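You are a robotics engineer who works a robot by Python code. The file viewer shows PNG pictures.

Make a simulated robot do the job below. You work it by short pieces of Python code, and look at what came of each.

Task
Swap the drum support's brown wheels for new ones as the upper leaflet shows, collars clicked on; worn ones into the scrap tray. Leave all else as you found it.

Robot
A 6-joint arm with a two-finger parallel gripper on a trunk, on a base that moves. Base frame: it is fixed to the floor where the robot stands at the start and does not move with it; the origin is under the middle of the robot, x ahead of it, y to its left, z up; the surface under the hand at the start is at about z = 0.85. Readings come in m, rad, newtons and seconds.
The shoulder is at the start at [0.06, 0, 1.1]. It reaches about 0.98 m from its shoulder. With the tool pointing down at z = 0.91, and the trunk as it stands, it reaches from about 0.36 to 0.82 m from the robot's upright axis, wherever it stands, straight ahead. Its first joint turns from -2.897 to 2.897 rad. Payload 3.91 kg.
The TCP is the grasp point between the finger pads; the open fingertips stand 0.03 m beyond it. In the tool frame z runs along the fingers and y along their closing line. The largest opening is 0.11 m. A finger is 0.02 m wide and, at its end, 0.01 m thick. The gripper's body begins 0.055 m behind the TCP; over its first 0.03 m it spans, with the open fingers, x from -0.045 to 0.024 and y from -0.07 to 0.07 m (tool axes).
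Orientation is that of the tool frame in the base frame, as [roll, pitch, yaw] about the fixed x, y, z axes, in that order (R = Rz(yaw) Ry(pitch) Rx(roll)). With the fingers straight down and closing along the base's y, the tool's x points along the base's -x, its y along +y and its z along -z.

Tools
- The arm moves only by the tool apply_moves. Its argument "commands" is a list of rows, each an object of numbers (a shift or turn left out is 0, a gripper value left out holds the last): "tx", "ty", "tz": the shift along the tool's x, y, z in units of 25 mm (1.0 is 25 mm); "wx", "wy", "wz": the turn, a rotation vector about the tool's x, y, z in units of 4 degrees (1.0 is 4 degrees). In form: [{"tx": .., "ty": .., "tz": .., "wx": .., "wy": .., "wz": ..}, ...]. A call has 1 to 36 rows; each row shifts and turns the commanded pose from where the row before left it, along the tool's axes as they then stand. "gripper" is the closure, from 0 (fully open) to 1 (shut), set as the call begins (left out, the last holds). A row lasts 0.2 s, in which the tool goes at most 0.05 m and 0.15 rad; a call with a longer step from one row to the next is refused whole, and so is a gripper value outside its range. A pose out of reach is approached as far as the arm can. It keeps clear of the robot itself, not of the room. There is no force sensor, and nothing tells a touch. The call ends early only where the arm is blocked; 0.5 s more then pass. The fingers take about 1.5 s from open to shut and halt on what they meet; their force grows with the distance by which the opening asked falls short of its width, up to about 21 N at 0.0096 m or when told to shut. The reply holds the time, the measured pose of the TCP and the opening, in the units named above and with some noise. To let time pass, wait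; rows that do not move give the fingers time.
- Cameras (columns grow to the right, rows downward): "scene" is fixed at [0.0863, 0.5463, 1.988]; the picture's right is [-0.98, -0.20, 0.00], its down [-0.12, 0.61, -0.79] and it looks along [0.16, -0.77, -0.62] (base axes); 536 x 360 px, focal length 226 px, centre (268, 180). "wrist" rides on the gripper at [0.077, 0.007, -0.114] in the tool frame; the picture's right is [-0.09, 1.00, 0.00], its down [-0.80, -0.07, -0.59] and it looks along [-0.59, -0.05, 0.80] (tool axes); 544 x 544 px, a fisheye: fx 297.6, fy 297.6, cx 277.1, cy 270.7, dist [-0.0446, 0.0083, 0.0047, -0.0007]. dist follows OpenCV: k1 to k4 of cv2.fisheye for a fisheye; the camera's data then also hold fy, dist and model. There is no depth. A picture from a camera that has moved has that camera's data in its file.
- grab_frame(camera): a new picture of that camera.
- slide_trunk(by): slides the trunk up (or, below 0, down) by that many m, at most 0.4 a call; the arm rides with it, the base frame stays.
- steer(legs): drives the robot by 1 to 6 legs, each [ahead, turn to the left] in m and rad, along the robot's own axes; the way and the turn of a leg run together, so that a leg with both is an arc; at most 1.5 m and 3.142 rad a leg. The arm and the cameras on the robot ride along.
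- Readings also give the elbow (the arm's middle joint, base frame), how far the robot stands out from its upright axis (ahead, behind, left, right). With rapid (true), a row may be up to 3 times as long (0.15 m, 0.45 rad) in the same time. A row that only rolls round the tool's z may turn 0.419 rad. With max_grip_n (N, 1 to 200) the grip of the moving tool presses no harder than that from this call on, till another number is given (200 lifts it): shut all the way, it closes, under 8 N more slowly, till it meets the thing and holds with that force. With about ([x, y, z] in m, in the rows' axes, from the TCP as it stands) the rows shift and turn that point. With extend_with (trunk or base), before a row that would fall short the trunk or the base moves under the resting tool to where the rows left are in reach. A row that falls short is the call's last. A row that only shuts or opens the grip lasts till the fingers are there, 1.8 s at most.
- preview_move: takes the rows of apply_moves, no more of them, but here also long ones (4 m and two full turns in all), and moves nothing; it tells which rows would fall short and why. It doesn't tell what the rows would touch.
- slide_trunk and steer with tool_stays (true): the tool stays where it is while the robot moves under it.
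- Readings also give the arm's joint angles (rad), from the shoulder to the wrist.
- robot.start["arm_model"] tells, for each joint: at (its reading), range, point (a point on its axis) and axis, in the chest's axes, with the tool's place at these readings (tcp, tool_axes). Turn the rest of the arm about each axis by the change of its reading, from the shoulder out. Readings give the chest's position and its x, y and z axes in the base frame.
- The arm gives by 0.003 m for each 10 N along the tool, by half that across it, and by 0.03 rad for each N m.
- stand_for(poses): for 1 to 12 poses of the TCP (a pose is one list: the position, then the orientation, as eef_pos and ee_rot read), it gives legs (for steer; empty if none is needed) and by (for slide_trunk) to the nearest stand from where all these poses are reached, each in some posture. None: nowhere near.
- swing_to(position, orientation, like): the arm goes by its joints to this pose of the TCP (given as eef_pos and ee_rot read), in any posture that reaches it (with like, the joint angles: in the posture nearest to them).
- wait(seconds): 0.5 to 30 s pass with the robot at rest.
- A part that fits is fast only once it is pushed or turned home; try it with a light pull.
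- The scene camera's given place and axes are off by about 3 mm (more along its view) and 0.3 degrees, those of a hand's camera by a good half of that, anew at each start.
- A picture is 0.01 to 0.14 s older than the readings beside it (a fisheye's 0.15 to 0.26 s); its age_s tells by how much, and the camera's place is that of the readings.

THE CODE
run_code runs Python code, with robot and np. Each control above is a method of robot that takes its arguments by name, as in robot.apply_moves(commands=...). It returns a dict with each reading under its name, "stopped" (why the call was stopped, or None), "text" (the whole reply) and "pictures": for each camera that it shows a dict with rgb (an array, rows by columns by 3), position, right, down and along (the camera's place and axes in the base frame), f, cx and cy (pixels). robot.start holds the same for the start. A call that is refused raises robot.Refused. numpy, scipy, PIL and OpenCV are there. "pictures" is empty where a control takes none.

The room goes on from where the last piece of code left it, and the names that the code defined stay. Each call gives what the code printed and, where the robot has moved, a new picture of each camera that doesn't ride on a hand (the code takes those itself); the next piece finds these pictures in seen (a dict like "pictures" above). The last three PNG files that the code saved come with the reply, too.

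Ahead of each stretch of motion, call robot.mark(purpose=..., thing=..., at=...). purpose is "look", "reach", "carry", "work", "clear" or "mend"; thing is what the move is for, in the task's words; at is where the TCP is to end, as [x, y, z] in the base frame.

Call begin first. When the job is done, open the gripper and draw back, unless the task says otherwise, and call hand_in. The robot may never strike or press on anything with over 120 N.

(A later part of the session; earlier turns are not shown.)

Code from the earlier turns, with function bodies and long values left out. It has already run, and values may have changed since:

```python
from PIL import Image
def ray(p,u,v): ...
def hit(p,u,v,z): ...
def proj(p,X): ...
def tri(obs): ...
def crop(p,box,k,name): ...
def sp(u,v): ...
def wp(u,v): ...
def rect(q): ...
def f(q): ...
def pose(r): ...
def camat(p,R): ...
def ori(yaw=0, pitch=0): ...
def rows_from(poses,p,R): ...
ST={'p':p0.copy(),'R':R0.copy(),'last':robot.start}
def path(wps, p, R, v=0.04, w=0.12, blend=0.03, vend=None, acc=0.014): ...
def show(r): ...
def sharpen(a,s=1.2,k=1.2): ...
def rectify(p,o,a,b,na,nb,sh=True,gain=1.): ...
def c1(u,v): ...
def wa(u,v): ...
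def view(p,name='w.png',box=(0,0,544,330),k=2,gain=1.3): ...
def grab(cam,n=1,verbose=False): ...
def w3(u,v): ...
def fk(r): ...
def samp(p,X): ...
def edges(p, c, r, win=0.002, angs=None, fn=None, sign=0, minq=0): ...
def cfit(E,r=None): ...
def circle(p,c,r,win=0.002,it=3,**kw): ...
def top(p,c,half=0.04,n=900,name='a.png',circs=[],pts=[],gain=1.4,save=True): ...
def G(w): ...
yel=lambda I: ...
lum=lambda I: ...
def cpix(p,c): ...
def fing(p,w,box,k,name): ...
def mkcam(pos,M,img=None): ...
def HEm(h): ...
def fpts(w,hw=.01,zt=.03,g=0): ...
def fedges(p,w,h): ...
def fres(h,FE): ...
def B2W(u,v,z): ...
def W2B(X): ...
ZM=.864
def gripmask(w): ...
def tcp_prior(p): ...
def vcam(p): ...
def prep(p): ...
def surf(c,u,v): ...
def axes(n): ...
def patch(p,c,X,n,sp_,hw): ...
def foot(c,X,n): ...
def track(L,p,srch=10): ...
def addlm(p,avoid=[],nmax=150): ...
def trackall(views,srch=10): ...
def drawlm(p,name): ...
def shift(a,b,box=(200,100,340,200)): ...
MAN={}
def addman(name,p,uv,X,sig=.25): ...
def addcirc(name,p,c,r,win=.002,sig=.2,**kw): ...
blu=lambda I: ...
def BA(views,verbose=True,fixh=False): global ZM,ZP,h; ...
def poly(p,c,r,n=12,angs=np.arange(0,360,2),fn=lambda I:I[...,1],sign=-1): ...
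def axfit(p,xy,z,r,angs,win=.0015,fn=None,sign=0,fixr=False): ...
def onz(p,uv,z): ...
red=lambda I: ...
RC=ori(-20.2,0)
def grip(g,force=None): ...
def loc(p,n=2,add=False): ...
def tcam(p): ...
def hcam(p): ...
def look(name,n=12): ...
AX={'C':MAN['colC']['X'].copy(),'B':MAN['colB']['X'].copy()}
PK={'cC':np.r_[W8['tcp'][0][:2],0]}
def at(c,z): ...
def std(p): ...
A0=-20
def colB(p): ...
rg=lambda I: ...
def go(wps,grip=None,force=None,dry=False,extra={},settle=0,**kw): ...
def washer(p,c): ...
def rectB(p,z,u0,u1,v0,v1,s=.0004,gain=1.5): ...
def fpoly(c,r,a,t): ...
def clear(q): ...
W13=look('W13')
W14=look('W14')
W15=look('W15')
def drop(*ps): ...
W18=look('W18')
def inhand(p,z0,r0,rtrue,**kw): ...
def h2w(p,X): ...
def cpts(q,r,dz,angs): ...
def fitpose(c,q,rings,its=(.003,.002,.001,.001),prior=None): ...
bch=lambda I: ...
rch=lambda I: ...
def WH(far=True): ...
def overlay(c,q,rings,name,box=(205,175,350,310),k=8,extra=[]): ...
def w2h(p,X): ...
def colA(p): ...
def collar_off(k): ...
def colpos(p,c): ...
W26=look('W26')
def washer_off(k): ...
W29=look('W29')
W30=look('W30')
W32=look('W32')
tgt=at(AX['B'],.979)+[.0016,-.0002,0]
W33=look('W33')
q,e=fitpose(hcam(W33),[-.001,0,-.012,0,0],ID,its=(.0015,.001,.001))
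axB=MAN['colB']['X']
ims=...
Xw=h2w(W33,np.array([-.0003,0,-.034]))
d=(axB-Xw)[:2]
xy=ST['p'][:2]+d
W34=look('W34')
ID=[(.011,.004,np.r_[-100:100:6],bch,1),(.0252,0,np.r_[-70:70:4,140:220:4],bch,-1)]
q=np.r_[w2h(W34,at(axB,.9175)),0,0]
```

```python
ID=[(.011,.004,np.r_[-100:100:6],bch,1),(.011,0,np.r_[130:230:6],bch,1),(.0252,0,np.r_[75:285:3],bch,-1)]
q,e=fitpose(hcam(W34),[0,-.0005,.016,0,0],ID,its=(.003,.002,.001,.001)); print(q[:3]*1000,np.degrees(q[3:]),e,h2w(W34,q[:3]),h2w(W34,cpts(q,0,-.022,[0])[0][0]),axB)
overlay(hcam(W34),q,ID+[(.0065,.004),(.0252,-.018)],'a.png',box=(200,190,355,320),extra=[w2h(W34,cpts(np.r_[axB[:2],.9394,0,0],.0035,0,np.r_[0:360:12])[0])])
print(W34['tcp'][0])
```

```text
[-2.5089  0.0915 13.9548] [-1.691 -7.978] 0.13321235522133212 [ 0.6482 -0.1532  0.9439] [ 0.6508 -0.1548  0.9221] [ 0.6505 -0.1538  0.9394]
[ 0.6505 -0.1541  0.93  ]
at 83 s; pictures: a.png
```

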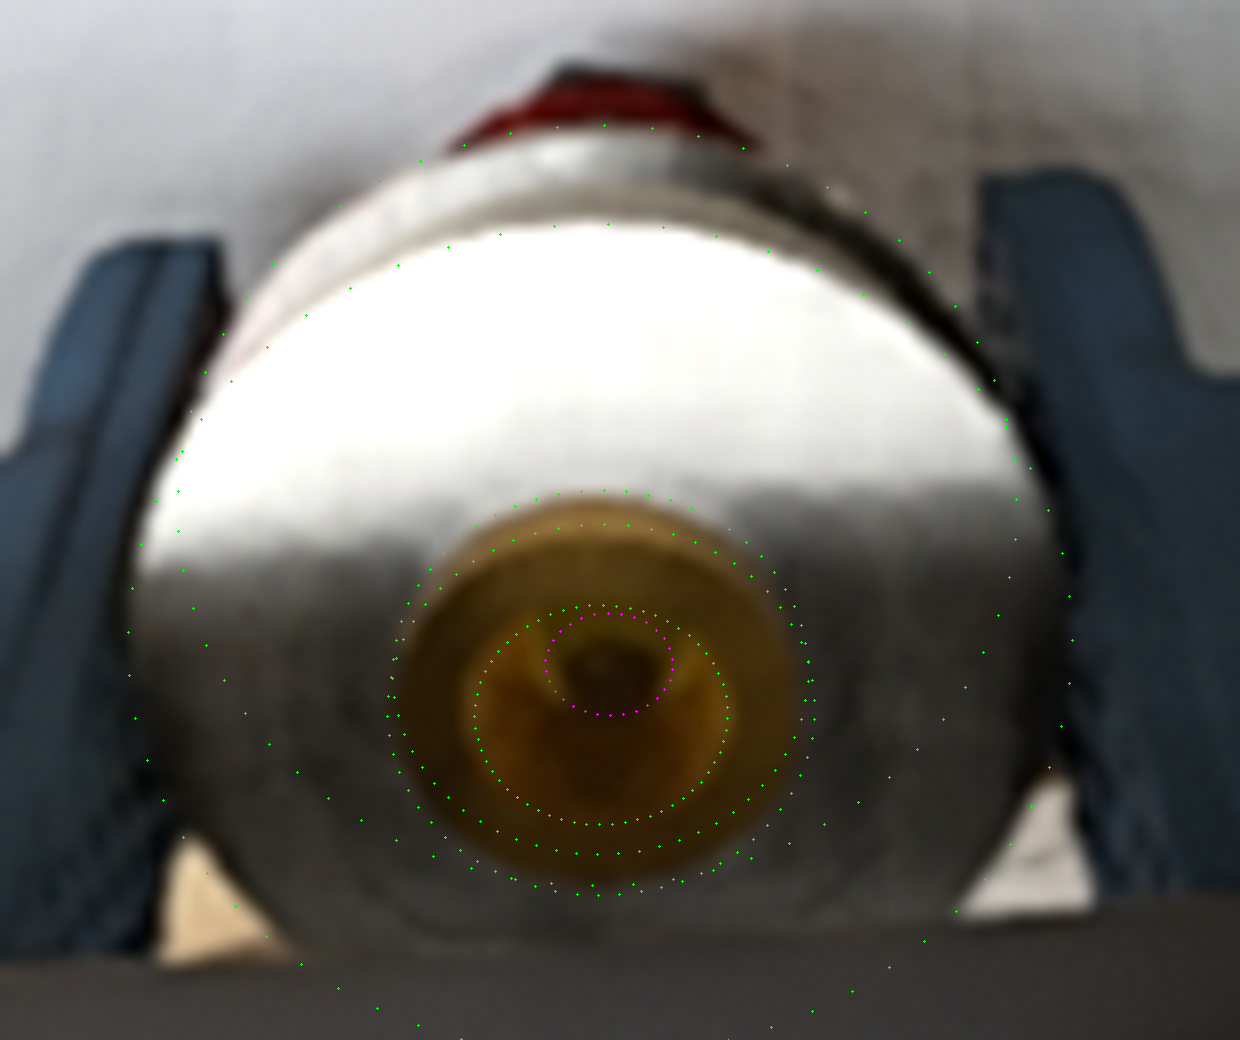

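```python
robot.mark(purpose='mend',thing='new white wheel tilted on the middle axle',at=(ST['p']+[.0018,-.0003,0]).tolist())
go([(ST['p']+[.0018,-.0003,.0003],RC,.003)],acc=.01,settle=2)
W35=look('W35'); colA(W35); loc(W35,1)
q,e=fitpose(hcam(W35),q,ID,its=(.003,.002,.001,.001)); print(q[:3]*1000,np.degrees(q[3:]),e,h2w(W35,q[:3]),h2w(W35,cpts(q,0,-.022,[0])[0][0]),axB)
overlay(hcam(W35),q,ID+[(.0065,.004),(.0252,-.018)],'a.png',box=(200,190,355,320),extra=[w2h(W35,cpts(np.r_[axB[:2],.9394,0,0],.0035,0,np.r_[0:360:12])[0])])
print(W35['tcp'][0])
```

```text
t 83.8 pos [ 0.6526 -0.155   0.9306] err mm [-0.6 -0.7  0.8] rot err deg [ 0.21 -0.02 -0.  ] w 0.0497 stopped None
colA W35 [ 0.6634 -0.019   0.939 ] 13.28 0.17 58
W35 46; W35 43; W35 n 44 res 0.09 dprior [-0.6  0.1 -0.1] [-0.01 -0.02  0.01] dcmd (array([-0.9 , -0.52,  0.46]), array([0.19, 0.  , 0.08]))
h [ 0.99  0.15  0.99  0.61  2.47 -5.16 -0.39 -0.06  0.65] ZM 0.8613 0.0008 ZP 0.8768 0.0007 215
  colC [ 0.6392 -0.2883  0.9389] [0.6 0.3 1.2]
  colB [ 0.6505 -0.1538  0.9393] [0.4 0.3 0.7]
  colA [ 0.6622 -0.0195  0.9397] [0.5 0.6 0.9]
  blueR [ 0.4736 -0.3131  0.8816] [0.3 0.3 0.7]
  white [ 0.4863 -0.6035  0.8852] [0.5 1.4 1.4]
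  pc [ 0.572  -0.3322  0.8764] [0.4 1.1 3.3]
  s1 [ 0.4928 -0.2589  0.8654] [0.4 0.4 1.4]
  s1b [ 0.4936 -0.2417  0.8626] [0.4 0.3 1.2]
  blueL [ 0.4976 -0.0525  0.8827] [0.4 0.4 0.8]
[-1.5736  0.0078 12.5517] [-0.4106  1.1264] 0.15146242758638187 [ 0.6508 -0.1543  0.9428] [ 0.6503 -0.1543  0.9208] [ 0.6505 -0.1538  0.9394]
[ 0.6523 -0.1548  0.9303]
at 84 s; pictures: scene, a.png
```

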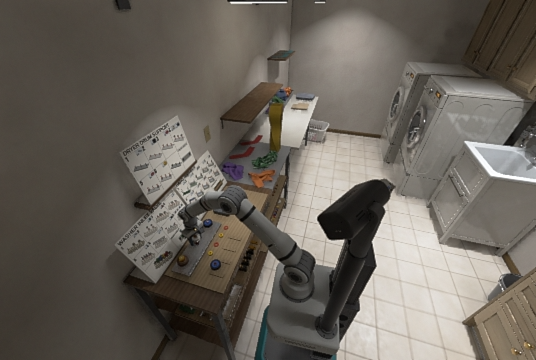

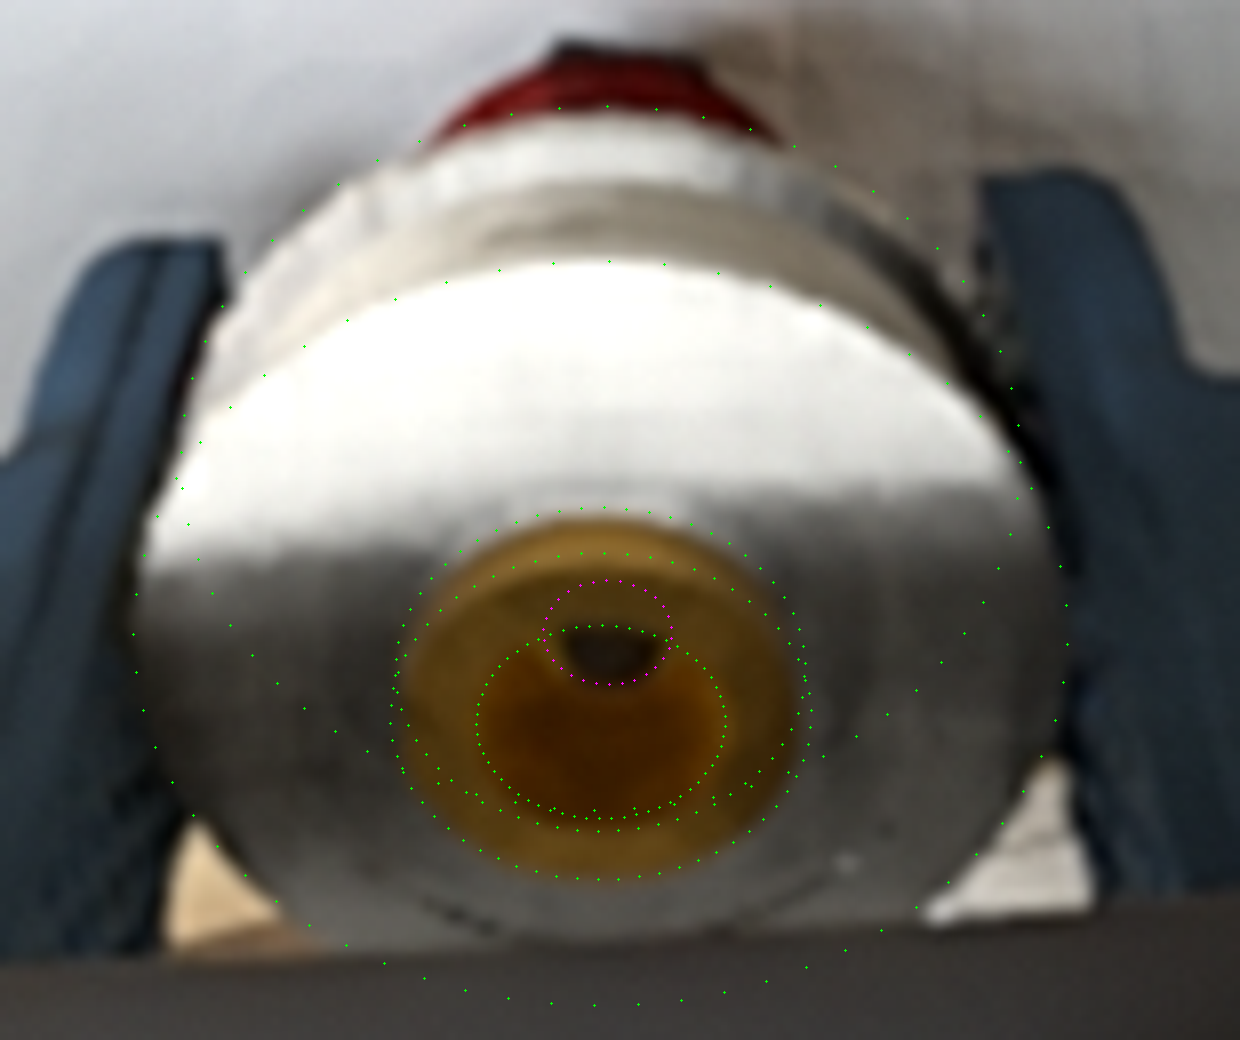

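```python
xy=ST['p'][:2]+[-.0001,.0003]; z=ST['p'][2]-.0195
robot.mark(purpose='work',thing='new white wheel onto the middle axle',at=at(xy,z).tolist())
go([(at(xy,z),RC,.006)],acc=.006,settle=1)
W36=look('W36'); drop(W36); prep(W36)
q,e=fitpose(hcam(W36),q,ID,its=(.003,.002,.001,.001)); print(q[:3]*1000,np.degrees(q[3:]),e,h2w(W36,q[:3]))
view(W36)
```

```text
t 85.2 pos [ 0.6529 -0.1552  0.911 ] err mm [-0.2 -1.2  0.7] rot err deg [ 0.21 -0.02  0.11] w 0.0496 stopped None
[-1.1697 -0.0143 12.3177] [-0.7748  0.2834] 0.26357900959379266 [ 0.6516 -0.1541  0.923 ]
at 85 s; pictures: scene, w.png
```

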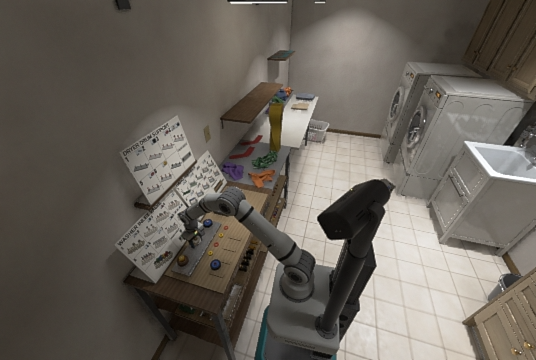

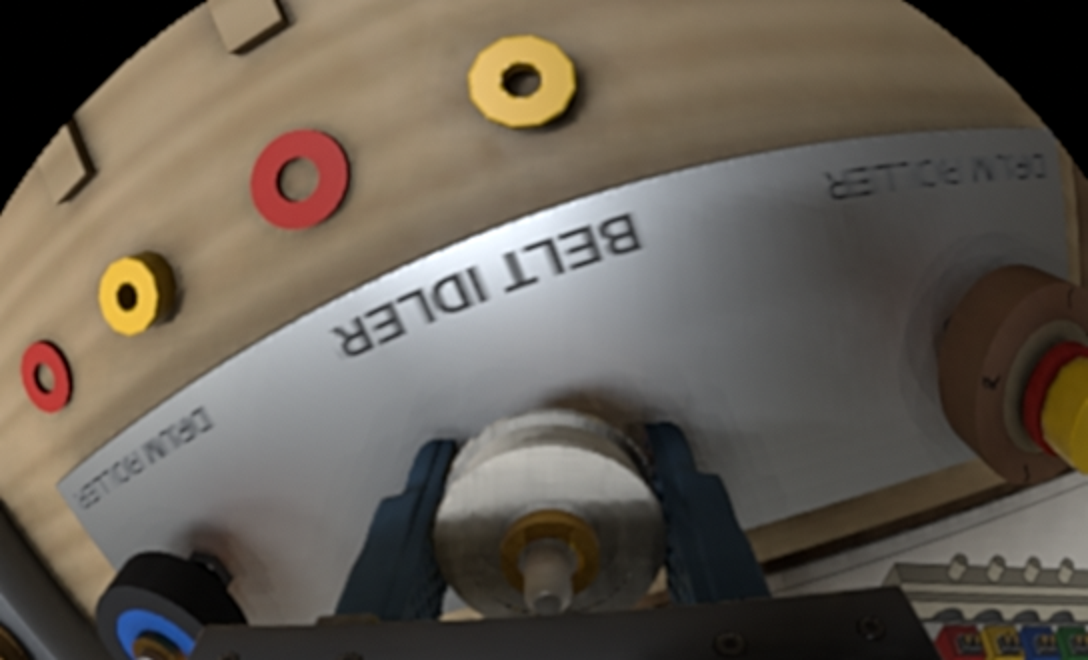

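```python
robot.mark(purpose='clear',thing='new white wheel',at=at(ST['p'],.99).tolist())
grip(G(.060),force=200)
W37=look('W37'); loc(W37,1)
q,e=fitpose(hcam(W37),q-[0,0,.005,0,0],ID,its=(.003,.002,.001,.001)); print(q[:3]*1000,np.degrees(q[3:]),e,h2w(W37,q[:3]))
overlay(hcam(W37),q,ID+[(.0065,.004),(.0252,-.018)],'a.png',box=(200,190,355,320),extra=[w2h(W37,cpts(np.r_[axB[:2],.9394,0,0],.0035,0,np.r_[0:360:12])[0])])
assert h2w(W37,q[:3])[2]<.9205
AX['A']=MAN['colA']['X'].copy()
tgt=at(AX['A'],.9600)+[.0008,.0002,0]
robot.mark(purpose='reach',thing='left collar',at=tgt.tolist())
go([(at(ST['p'],.965),RC,.02),(at(ST['p'],.998),RC,.025),(at(tgt,.998),RC,.035),(at(tgt,.972),RC,.02),(tgt,RC,.01)],acc=.012,blend=.025)
grip(1)
W38=look('W38'); addcirc('colA',W38,AX['A'],.0046,.002,fn=yel,sign=1); loc(W38,1,True); view(W38,k=3)
```

```text
t 86.0 pos [ 0.6531 -0.1553  0.9108] err mm [ 0.  -1.3  0.5] rot err deg [ 0.21 -0.02 -0.  ] w 0.0597 stopped None
W37 34; W37 33; W37 n 33 res 0.1 dprior [-0.1  0.5 -0.3] [-0.01 -0.01 -0.02] dcmd (array([-0.48,  0.1 , -0.46]), array([ 0.19, -0.01,  0.09]))
h [ 1.    0.16  0.99  0.65  2.41 -5.1  -0.39 -0.06  0.65] ZM 0.8614 0.0008 ZP 0.8769 0.0007 215
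  colC [ 0.6392 -0.2883  0.9389] [0.6 0.3 1.2]
  colB [ 0.6505 -0.1539  0.9393] [0.4 0.3 0.7]
  colA [ 0.6621 -0.0196  0.9398] [0.5 0.6 0.9]
  blueR [ 0.4736 -0.3131  0.8817] [0.3 0.3 0.7]
  white [ 0.4863 -0.6035  0.8852] [0.5 1.4 1.4]
  pc [ 0.572  -0.3322  0.8764] [0.4 1.1 3.3]
  s1 [ 0.4928 -0.2589  0.8655] [0.4 0.4 1.4]
  s1b [ 0.4936 -0.2417  0.8627] [0.4 0.3 1.2]
  blueL [ 0.4977 -0.0526  0.8827] [0.3 0.4 0.8]
[-2.7658  0.4739 10.8588] [ 1.9981 -0.2042] 0.16024775963368548 [ 0.6501 -0.1526  0.9207]
Traceback (most recent call last):
  File "code57", line 7, in <module>
    assert h2w(W37,q[:3])[2]<.9205
           ^^^^^^^^^^^^^^^^^^^^^^^
AssertionError
at 86 s; pictures: scene, a.png
```

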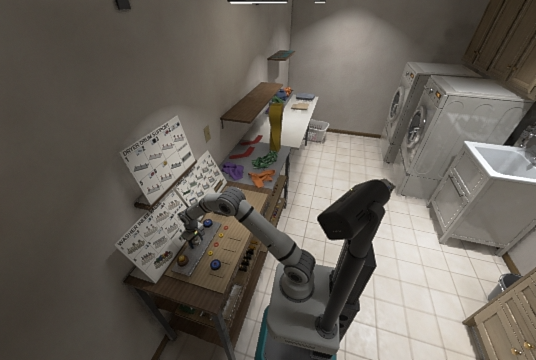

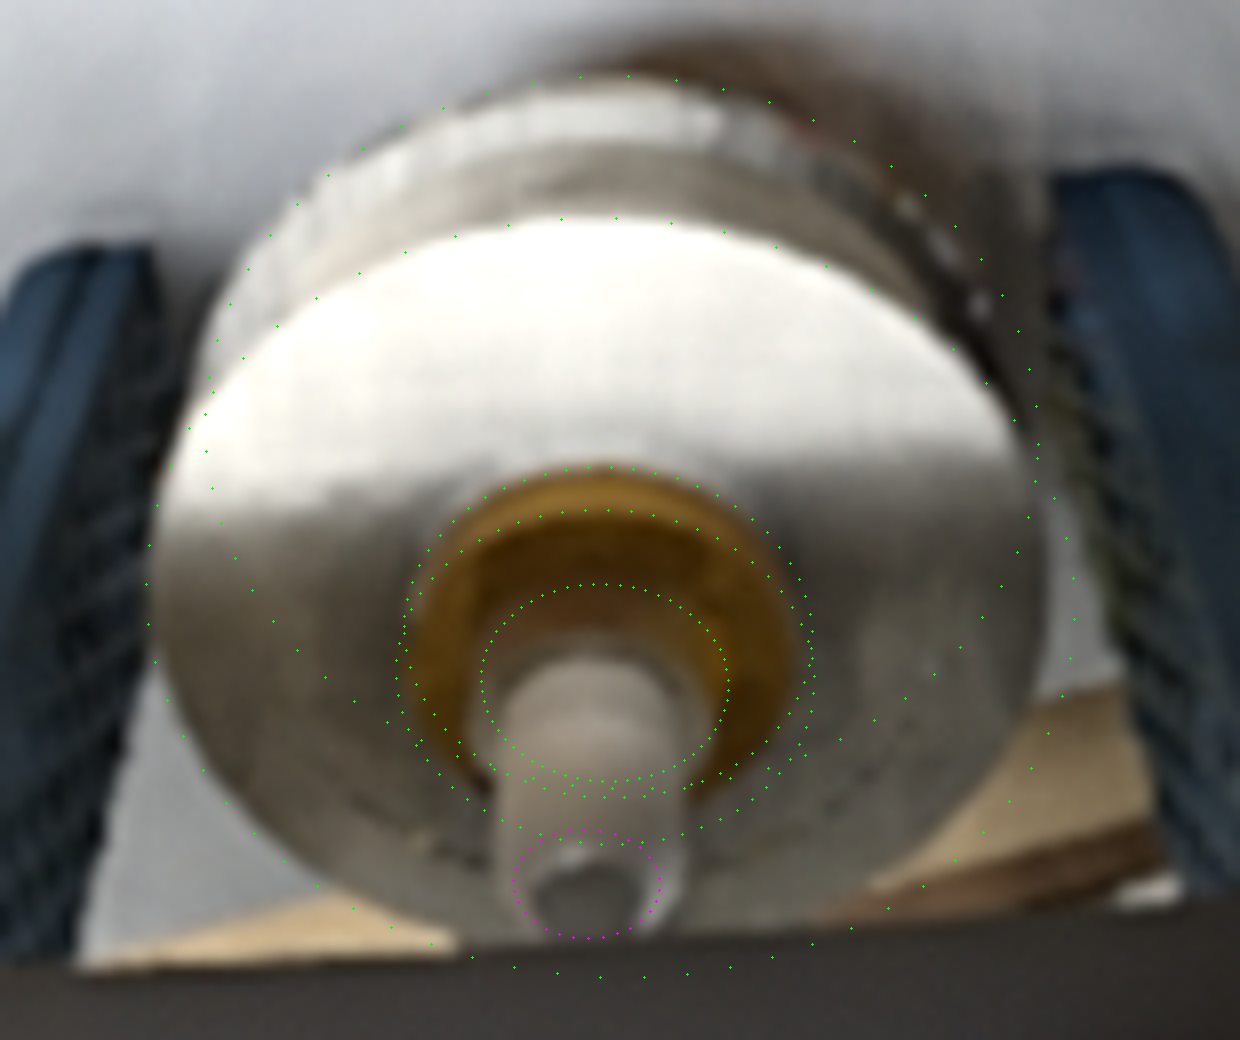

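```python
axB=MAN['colB']['X']
print('flange near',axfit(W37,axB[:2],.918,.0251,np.r_[125:235:3]+A0,.002,fn=bch,sign=-1,fixr=True))
print('flange free',axfit(W37,axB[:2],.918,.0251,np.r_[50:240:3]+A0,.0015,fn=bch,sign=-1))
print('old flange near',axfit(W26,axB[:2],.918,.0251,np.r_[125:235:3]+A0,.002,fn=rch,sign=-1,fixr=True))
print('bush base',axfit(W37,axB[:2],.918,.0108,np.r_[110:250:3]+A0,.002,fn=bch,sign=1,fixr=True))
q=np.r_[w2h(W37,at(axB,.918)),0,0]
overlay(hcam(W37),q,[(.0251,0),(.0108,0),(.0108,.004),(.0251,-.018)],'a.png',box=(200,190,355,320))
```

```text
flange near (np.float64(0.9186), np.float64(25.1), 37, np.float64(0.3))
flange free (np.float64(0.9173), np.float64(24.52), 61, np.float64(0.29))
old flange near (np.float64(0.9184), np.float64(25.1), 37, np.float64(0.1))
bush base (np.float64(0.9187), np.float64(10.8), 47, np.float64(0.29))
at 86 s; pictures: a.png
```

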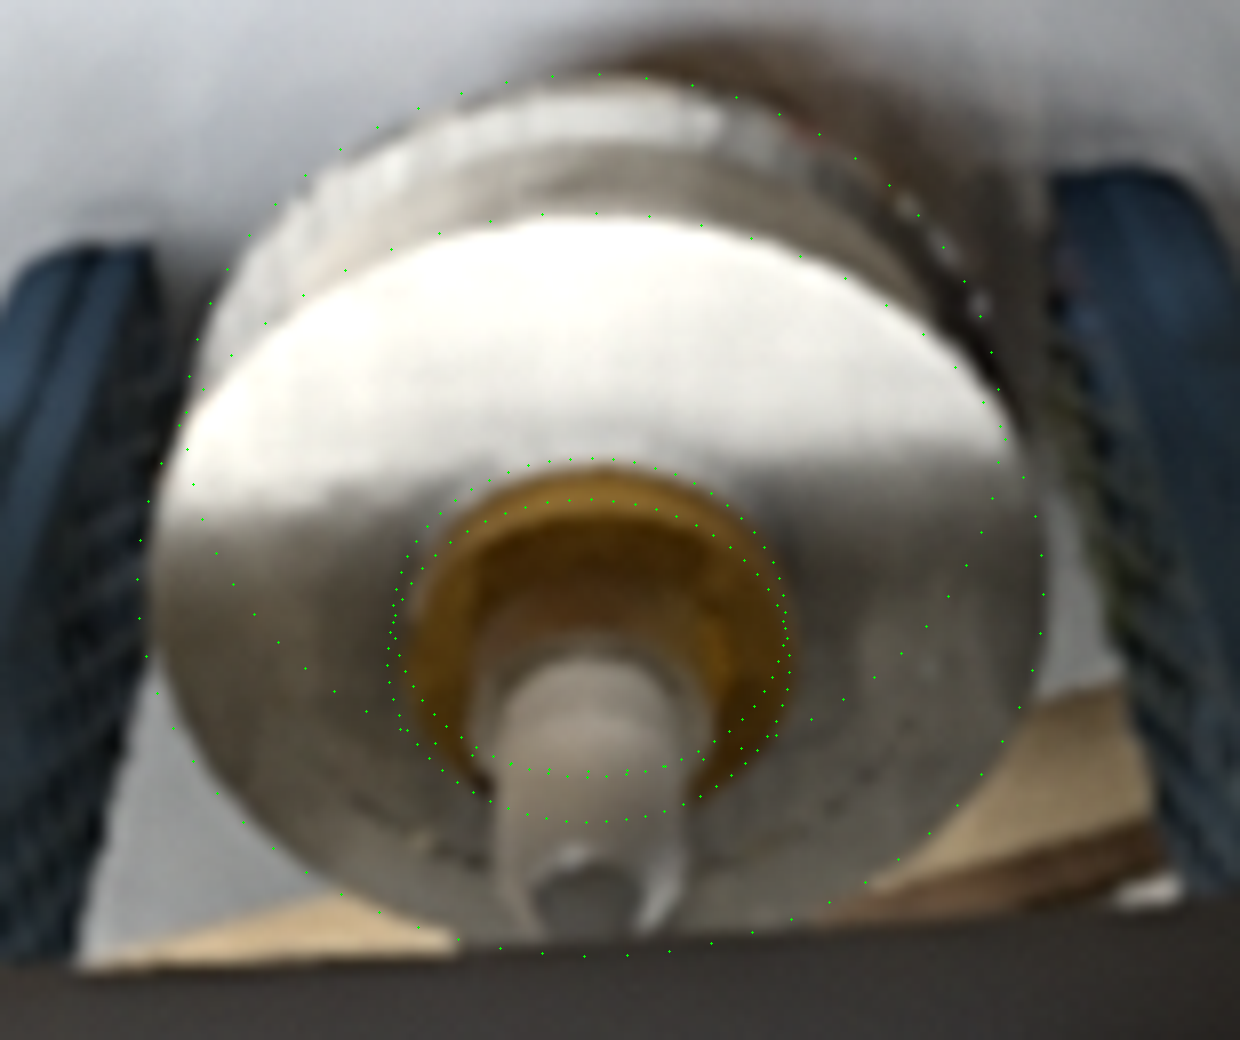

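```python
AX['A']=MAN['colA']['X'].copy()
tgt=at(AX['A'],.9600)+[.0008,.0002,0]
robot.mark(purpose='reach',thing='left collar',at=tgt.tolist())
go([(at(ST['p'],.965),RC,.02),(at(ST['p'],.998),RC,.025),(at(tgt,.998),RC,.035),(at(tgt,.972),RC,.02),(tgt,RC,.01)],acc=.012,blend=.025)
grip(1)
W38=look('W38'); addcirc('colA',W38,AX['A'],.0046,.002,fn=yel,sign=1); loc(W38,1,True); view(W38,k=3)
```

```text
t 89.0 pos [ 0.661  -0.0176  0.9596] err mm [-1.9  1.8 -0.4] rot err deg [ 0.21 -0.02 -0.  ] w 0.0597 stopped None
t 89.9 pos [ 0.6612 -0.0183  0.9608] err mm [-1.7  1.1  0.8] rot err deg [ 0.21 -0.02 -0.  ] w 0.0246 stopped None
colA W38 [ 0.6628 -0.0194  0.9398] 4.77 0.1 60
W38 33; W38 33; W0 12; W2 63; W3 35; W4 33; W5 54; W6 28; W7 34; W8 33; W9 41; W10 45; W11 25; W12 12; W13 30; W18 57; W19 35; W20 37; W21 28; W22 28; W23 46; W25 18; W26 65; W28 19; W29 41; W33 82; W34 42; W35 43; W37 34; W38 n 39 res 0.12 dprior [-0.4 -0.1 -0.4] [ 0.04 -0.02 -0.05] dcmd (array([-2.57,  0.8 ,  0.12]), array([0.19, 0.03, 0.03]))
h [ 1.03  0.13  0.99  0.46  2.23 -5.06 -0.4  -0.07  0.65] ZM 0.8611 0.0007 ZP 0.8769 0.0007 222
  colC [ 0.6392 -0.2883  0.9389] [0.6 0.3 1.2]
  colB [ 0.6506 -0.1538  0.9394] [0.3 0.3 0.7]
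  colA [ 0.6623 -0.0194  0.9396] [0.4 0.4 0.7]
  blueR [ 0.4735 -0.3131  0.8817] [0.3 0.3 0.7]
  white [ 0.4862 -0.6035  0.8853] [0.5 1.4 1.4]
  pc [ 0.572  -0.3322  0.8764] [0.4 1.1 3.2]
  s1 [ 0.4928 -0.2589  0.8655] [0.4 0.4 1.4]
  s1b [ 0.4936 -0.2417  0.8627] [0.4 0.3 1.2]
  blueL [ 0.4977 -0.0526  0.8827] [0.3 0.4 0.8]
at 90 s; pictures: scene, w.png
```

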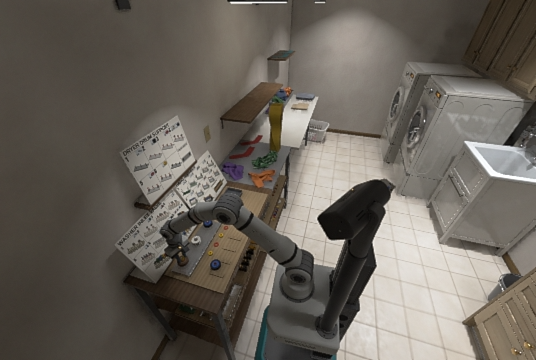

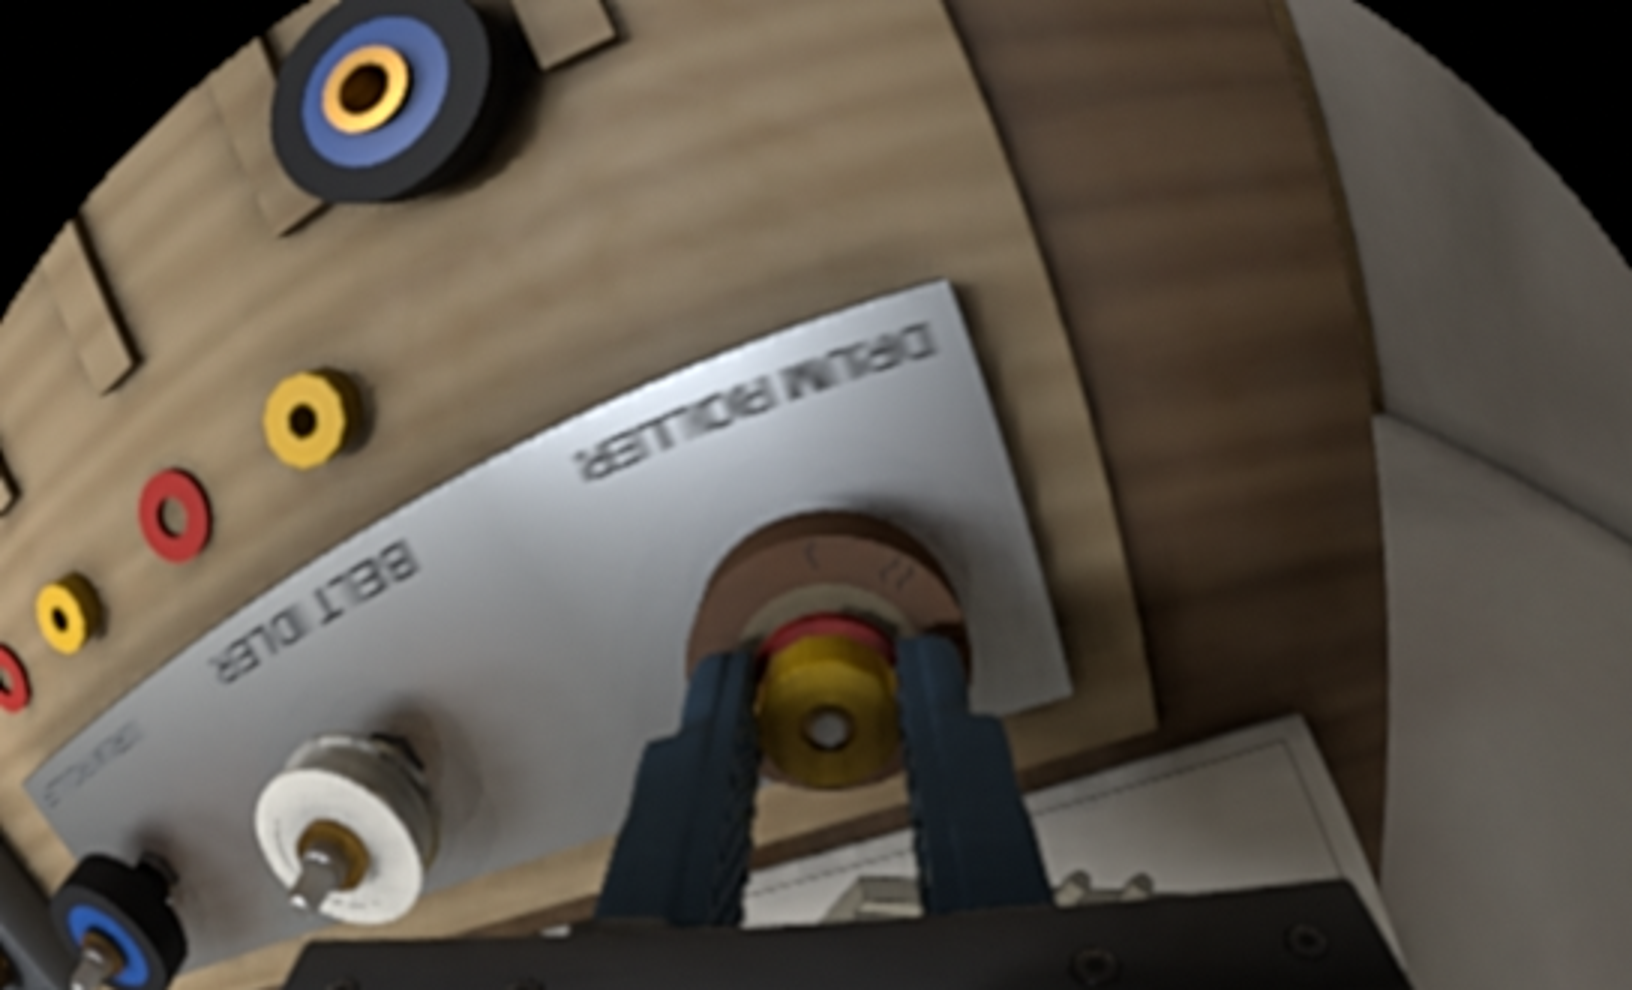

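```python
collar_off('A')
W39=look('W39',6); drop(W39); view(W39)
print(circle(hcam(W39),(0.002,0,-.021),.0046,.002,fn=lum,sign=1)[:3])
```

```text
t 93.0 pos [0.5648 0.0153 0.894 ] err mm [-2.3 -0.6  1.8] rot err deg [ 0.21 -0.02 -0.  ] w 0.0246 stopped None
(array([ 0.0025,  0.0002, -0.021 ]), np.float64(0.004692953315664741), np.float64(0.1102041685530214))
at 93 s; pictures: scene, w.png
```

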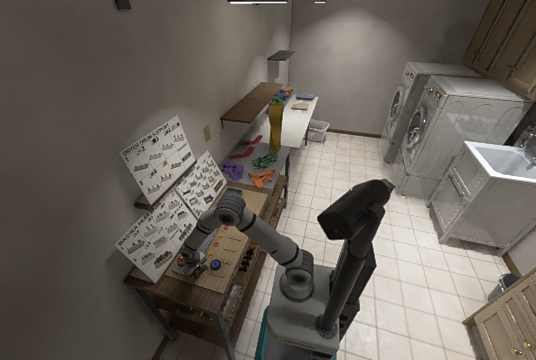

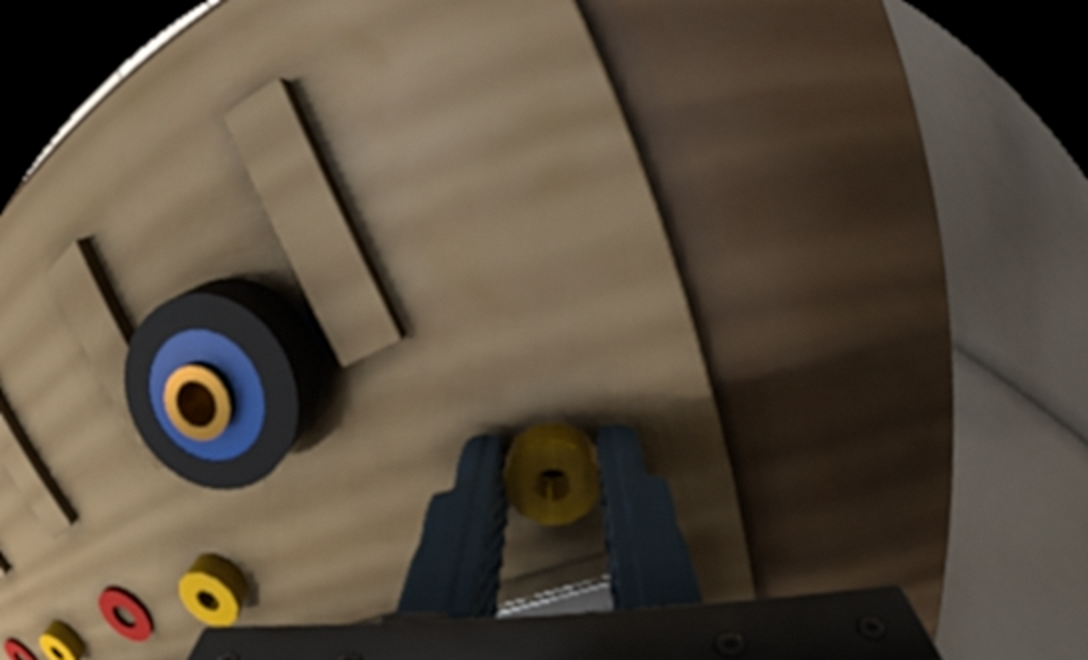

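```python
robot.mark(purpose='clear',thing='left collar',at=at(ST['p'],.93).tolist())
grip(G(.046))
def bL(p): addcirc('blueL',p,MAN['blueL']['X'],.019,.003,fn=bch,sign=-1)
W40=look('W40'); bL(W40); bL(W38); loc(W40,1,True)
PK['cA']=colpos(W40,W40['tcp'][0]+[.002,-.0007,0])
AX['A']=MAN['colA']['X'].copy()
tgt=at(AX['A'],.9512)+[.002,-.0005,0]
robot.mark(purpose='reach',thing='left washer',at=tgt.tolist())
go([(at(ST['p'],.99),RC,.03),(at(tgt,.99),RC,.03),(at(tgt,.965),RC,.02),(tgt,RC,.008)],acc=.012,blend=.035)
W41=look('W41'); W41['sp']=.0016; bL(W41); loc(W41,1)
print('washer top far',axfit(W41,MAN['colA']['X'][:2],.924,.0152,np.r_[-95:95:3]+A0,.0015,fn=rg,sign=-1),'near',axfit(W41,MAN['colA']['X'][:2],.922,.0152,np.r_[85:275:3]+A0,.0015,fn=rg,sign=-1),W41['tcp'][0],W41['prior'][0])
view(W41,'a.png',(200,170,350,285),8,1.5)
```

```text
t 93.8 pos [0.565  0.0153 0.8937] err mm [-2.1 -0.6  1.5] rot err deg [ 0.21 -0.02 -0.  ] w 0.0465 stopped None
blueL W40 [ 0.4978 -0.0528  0.8827] 18.88 0.01 60
blueL W38 [ 0.4979 -0.0522  0.8827] 18.83 0.03 60
W40 2; W40 2; W0 12; W2 62; W3 35; W4 34; W5 55; W6 29; W7 33; W8 31; W9 42; W10 45; W11 26; W12 11; W13 30; W18 57; W19 35; W20 37; W21 28; W22 28; W23 49; W25 19; W26 66; W28 19; W29 42; W33 84; W34 42; W35 44; W37 34; W38 33; W40 n 3 res 0.05 dprior [-0.   0.2 -0.4] [ 0.01 -0.01  0.01] dcmd (array([-2.04,  0.41,  1.07]), array([ 0.19, -0.04,  0.07]))
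h [ 1.02  0.13  1.    0.47  2.25 -5.07 -0.4  -0.06  0.65] ZM 0.8612 0.0007 ZP 0.8769 0.0007 222
  colC [ 0.6392 -0.2883  0.939 ] [0.6 0.3 1.2]
  colB [ 0.6505 -0.1539  0.9394] [0.3 0.2 0.7]
  colA [ 0.6623 -0.0195  0.9397] [0.4 0.3 0.7]
  blueR [ 0.4736 -0.3131  0.8818] [0.3 0.3 0.7]
  white [ 0.4862 -0.6035  0.8853] [0.5 1.4 1.4]
  pc [ 0.572  -0.3322  0.8765] [0.4 1.1 3.2]
  s1 [ 0.4929 -0.2589  0.8655] [0.4 0.4 1.4]
  s1b [ 0.4936 -0.2417  0.8627] [0.4 0.3 1.2]
  blueL [ 0.4978 -0.0524  0.8824] [0.3 0.3 0.7]
collar at [0.5669 0.0156 0.8732] 4.72 0.01
t 96.6 pos [ 0.6624 -0.0217  0.9523] err mm [-1.9 -1.7  1.1] rot err deg [ 0.21 -0.02 -0.  ] w 0.0465 stopped None
blueL W41 [ 0.4988 -0.0522  0.8824] 18.59 0.01 59
W41 37; W41 37; W41 n 38 res 0.1 dprior [0.2 0.6 2.3] [-0.03  0.   -0.  ] dcmd (array([-1.38, -0.91,  2.68]), array([0.19, 0.02, 0.04]))
h [ 1.02  0.15  1.01  0.58  2.26 -5.05 -0.4  -0.06  0.65] ZM 0.8612 0.0007 ZP 0.8769 0.0007 224
  colC [ 0.6391 -0.2883  0.939 ] [0.6 0.3 1.2]
  colB [ 0.6505 -0.1539  0.9394] [0.3 0.2 0.7]
  colA [ 0.6622 -0.0195  0.9397] [0.4 0.3 0.7]
  blueR [ 0.4736 -0.313   0.8818] [0.3 0.3 0.7]
  white [ 0.4862 -0.6034  0.8853] [0.5 1.4 1.4]
  pc [ 0.572  -0.3322  0.8765] [0.4 1.1 3.2]
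  s1 [ 0.4929 -0.2588  0.8655] [0.4 0.4 1.4]
  s1b [ 0.4936 -0.2417  0.8627] [0.4 0.3 1.2]
  blueL [ 0.4978 -0.0525  0.8824] [0.3 0.3 0.7]
washer top far (np.float64(0.9241), np.float64(15.94), 64, np.float64(0.16)) near (np.float64(0.9256), np.float64(15.76), 64, np.float64(0.22)) [ 0.6629 -0.0209  0.9539] [ 0.6626 -0.0214  0.9516]
at 97 s; pictures: scene, a.png
```

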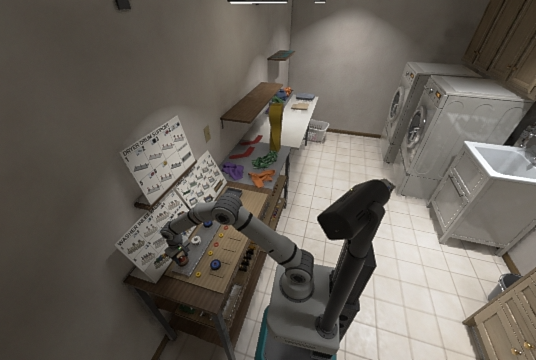

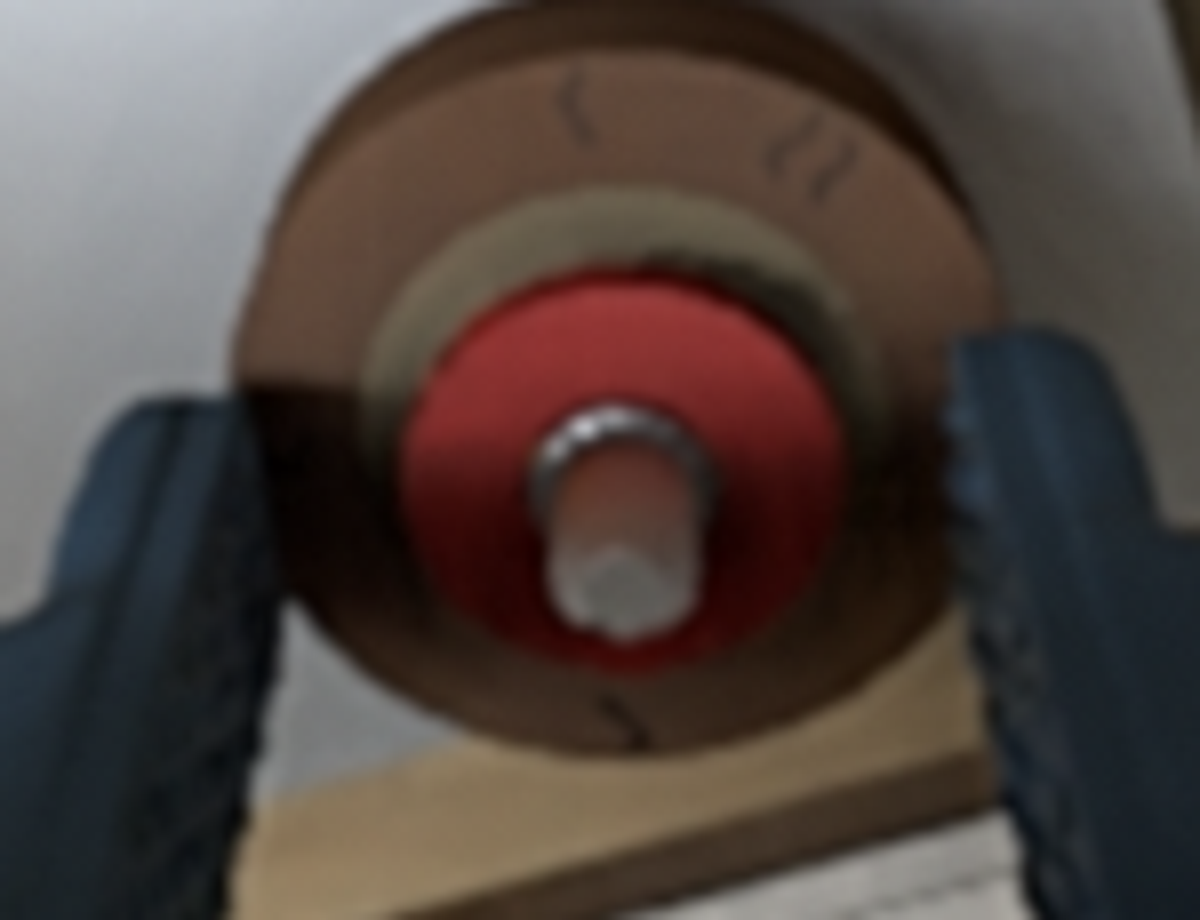

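```python
r_=go([(ST['p']+[0,.0008,-.001],RC,.003)],grip=1,acc=.02,settle=2)
print(r_['gripper_width']); assert .027<r_['gripper_width']<.031
W42=look('W42',6); bL(W42); loc(W42,1); view(W42,'a.png',(200,170,350,285),6,1.5)
washer_off('A')
W43=look('W43',6); drop(W43); view(W43)
```

```text
t 97.4 pos [ 0.6637 -0.0199  0.9527] err mm [-0.6 -0.7  2.5] rot err deg [ 0.11  0.02 -0.06] w 0.0286 stopped None
0.0286
blueL W42 [ 0.4984 -0.0527  0.8824] 18.93 0.01 60
W42 37; W42 37; W42 n 38 res 0.09 dprior [-0.9  0.  -0.7] [ 0.02 -0.02  0.  ] dcmd (array([-1.77, -0.5 ,  1.36]), array([0.14, 0.  , 0.01]))
h [ 1.03  0.13  1.01  0.37  2.18 -4.91 -0.4  -0.06  0.65] ZM 0.8612 0.0007 ZP 0.8769 0.0007 224
  colC [ 0.6392 -0.2883  0.939 ] [0.6 0.3 1.2]
  colB [ 0.6506 -0.1539  0.9394] [0.3 0.2 0.7]
  colA [ 0.6623 -0.0195  0.9397] [0.4 0.3 0.7]
  blueR [ 0.4736 -0.313   0.8818] [0.3 0.3 0.7]
  white [ 0.4862 -0.6035  0.8852] [0.5 1.4 1.4]
  pc [ 0.572  -0.3322  0.8764] [0.4 1.1 3.2]
  s1 [ 0.4929 -0.2588  0.8655] [0.4 0.4 1.4]
  s1b [ 0.4936 -0.2417  0.8627] [0.4 0.3 1.2]
  blueL [ 0.4978 -0.0524  0.8824] [0.3 0.3 0.7]
t 100.3 pos [ 0.56   -0.0497  0.8925] err mm [-1.1  0.1  0.7] rot err deg [ 0.21 -0.02 -0.06] w 0.0286 stopped None
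at 100 s; pictures: scene, a.png, w.png
```

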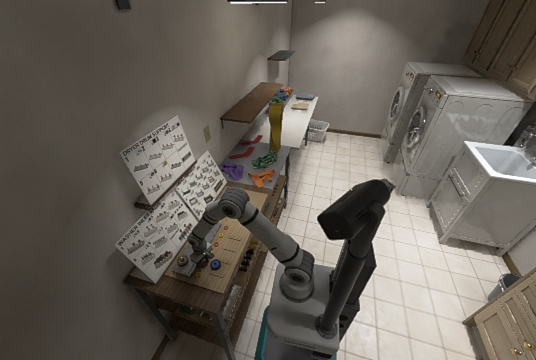

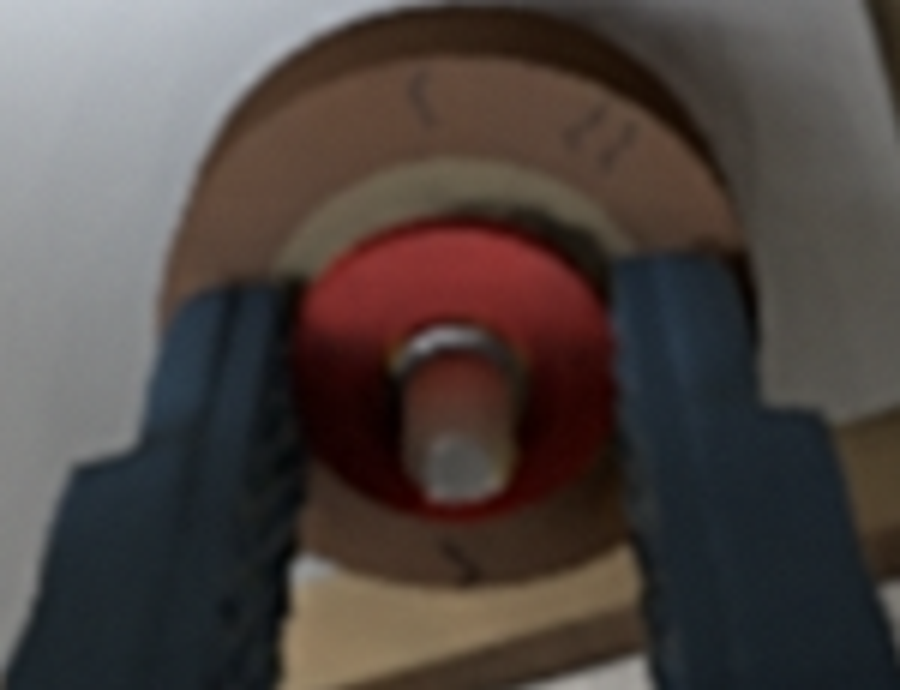

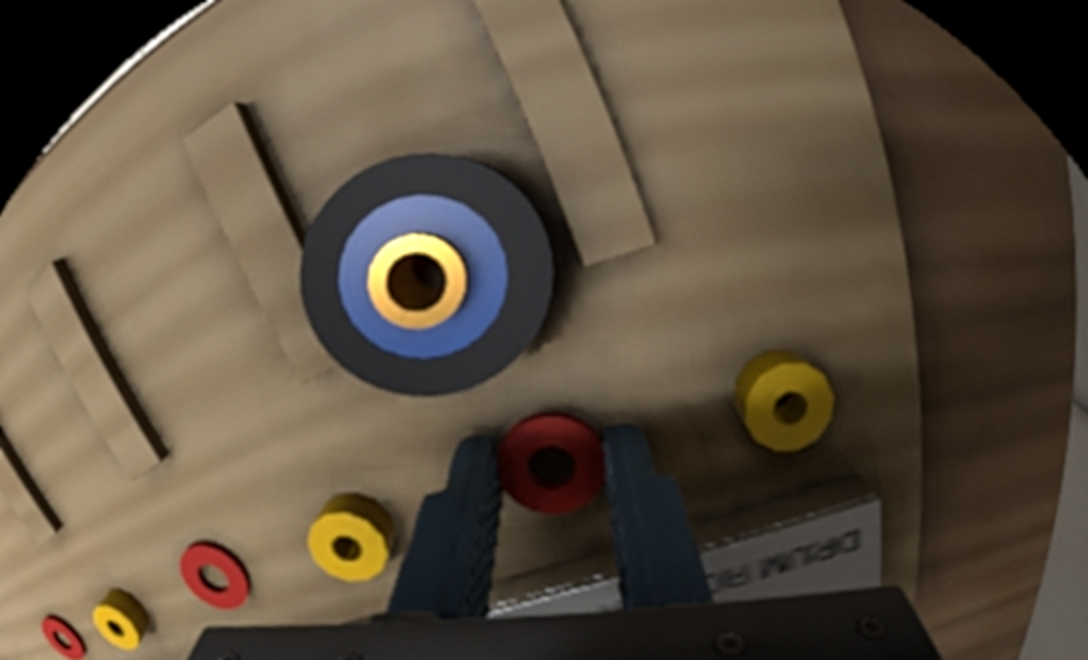

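```python
robot.mark(purpose='clear',thing='left washer',at=at(ST['p'],.93).tolist())
grip(G(.070))
W44=look('W44'); bL(W44); loc(W44,1,True)
PK['wA']=washer(W44,at(W44['tcp'][0],ZM+.0015))[0]; print(PK,W44['tcp'][0])
AX['A']=MAN['colA']['X'].copy()
tgt=at(AX['A'],.9325)+[.0016,.0002,0]
robot.mark(purpose='reach',thing='left brown wheel',at=tgt.tolist())
go([(at(ST['p'],.99),RC,.03),(at(tgt,.99),RC,.03),(at(tgt,.952),RC,.022),(tgt,RC,.012)],acc=.012,blend=.035)
grip(1,force=8)
W45=look('W45'); bL(W45); loc(W45,1,True); view(W45,k=3)
cc,X=inhand(W45,.9178-W45['tcp'][0][2],.019,.01911,fn=red,sign=1); print(h2w(W45,cc),h2w(W45,X))
```

```text
t 101.5 pos [ 0.5603 -0.0509  0.8937] err mm [-0.8 -1.1  1.9] rot err deg [ 0.21 -0.02 -0.06] w 0.0696 stopped None
blueL W44 [ 0.4975 -0.0528  0.8824] 18.96 0.01 60
W44 16; W44 14; W0 12; W2 63; W3 35; W4 33; W5 54; W6 30; W7 34; W8 34; W9 42; W10 45; W11 26; W12 13; W13 30; W18 57; W19 35; W20 36; W21 28; W22 28; W23 49; W25 20; W26 67; W28 22; W29 43; W33 84; W34 42; W35 43; W37 34; W38 35; W40 3; W41 39; W42 37; W44 n 20 res 0.24 dprior [ 0.4  0.2 -0.5] [ 0.01 -0.01  0.01] dcmd (array([-0.87, -0.73,  1.51]), array([0.21, 0.05, 0.06]))
h [ 0.97  0.09  0.96  0.14  2.64 -5.07 -0.4  -0.05  0.65] ZM 0.8612 0.0007 ZP 0.8769 0.0007 236
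  colC [ 0.6392 -0.2883  0.939 ] [0.6 0.3 1.2]
  colB [ 0.6506 -0.1539  0.9395] [0.3 0.2 0.7]
  colA [ 0.6623 -0.0195  0.9397] [0.4 0.3 0.7]
  blueR [ 0.4736 -0.3131  0.8818] [0.3 0.3 0.7]
  white [ 0.4862 -0.6035  0.8852] [0.5 1.3 1.4]
  pc [ 0.572  -0.3322  0.8764] [0.4 1.1 3.2]
  s1 [ 0.4929 -0.2588  0.8656] [0.4 0.4 1.4]
  s1b [ 0.4936 -0.2417  0.8628] [0.4 0.3 1.1]
  blueL [ 0.4978 -0.0524  0.8825] [0.3 0.3 0.7]
{'cC': array([ 0.5421, -0.2466,  0.8728]), 'wC': array([ 0.5359, -0.3136,  0.8624]), 'cB': array([ 0.5555, -0.1165,  0.8728]), 'wB': array([ 0.5479, -0.1815,  0.8624]), 'cA': array([0.5669, 0.0156, 0.8732]), 'wA': array([ 0.5598, -0.0504,  0.8627])} [ 0.5602 -0.0506  0.8933]
t 104.5 pos [ 0.6632 -0.0193  0.9321] err mm [-0.7 -0.  -0.4] rot err deg [ 0.15  0.13 -0.06] w 0.0696 stopped None
t 105.8 pos [ 0.663  -0.0194  0.9321] err mm [-0.9 -0.1 -0.4] rot err deg [ 0.15  0.13 -0.06] w 0.0564 stopped None
blueL W45 [ 0.4975 -0.0522  0.8825] 18.83 0.0 51
W45 33; W45 31; W0 12; W2 63; W3 35; W4 34; W5 54; W6 30; W7 34; W8 33; W9 42; W10 44; W11 27; W12 12; W13 30; W18 57; W19 35; W20 37; W21 28; W22 28; W23 51; W25 24; W26 68; W28 23; W29 44; W33 88; W34 44; W35 46; W37 36; W38 39; W40 3; W41 44; W42 42; W44 13; W45 n 39 res 0.06 dprior [ 0.1 -0.1 -0.2] [-0.01 -0.02  0.04] dcmd (array([-1.55, -0.51, -0.33]), array([0.2 , 0.16, 0.03]))
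h [ 0.98  0.11  0.98  0.25  2.56 -5.04 -0.4  -0.05  0.65] ZM 0.8612 0.0007 ZP 0.8769 0.0007 241
  colC [ 0.6392 -0.2883  0.939 ] [0.6 0.3 1.2]
  colB [ 0.6506 -0.1539  0.9394] [0.3 0.2 0.7]
  colA [ 0.6624 -0.0194  0.9397] [0.3 0.3 0.7]
  blueR [ 0.4736 -0.3131  0.8818] [0.3 0.3 0.7]
  white [ 0.4862 -0.6034  0.8853] [0.5 1.3 1.4]
  pc [ 0.572  -0.3322  0.8764] [0.4 1.1 3.2]
  s1 [ 0.4929 -0.2588  0.8656] [0.4 0.4 1.4]
  s1b [ 0.4936 -0.2417  0.8628] [0.4 0.3 1.1]
  blueL [ 0.4978 -0.0524  0.8824] [0.3 0.3 0.7]
in hand [  0.31   0.07 -14.37] r 18.99 e 0.22 60 -> by size [  0.81   0.02 -15.18]
[ 0.6627 -0.0198  0.9178] [ 0.6631 -0.02    0.917 ]
at 106 s; pictures: scene, w.png
```

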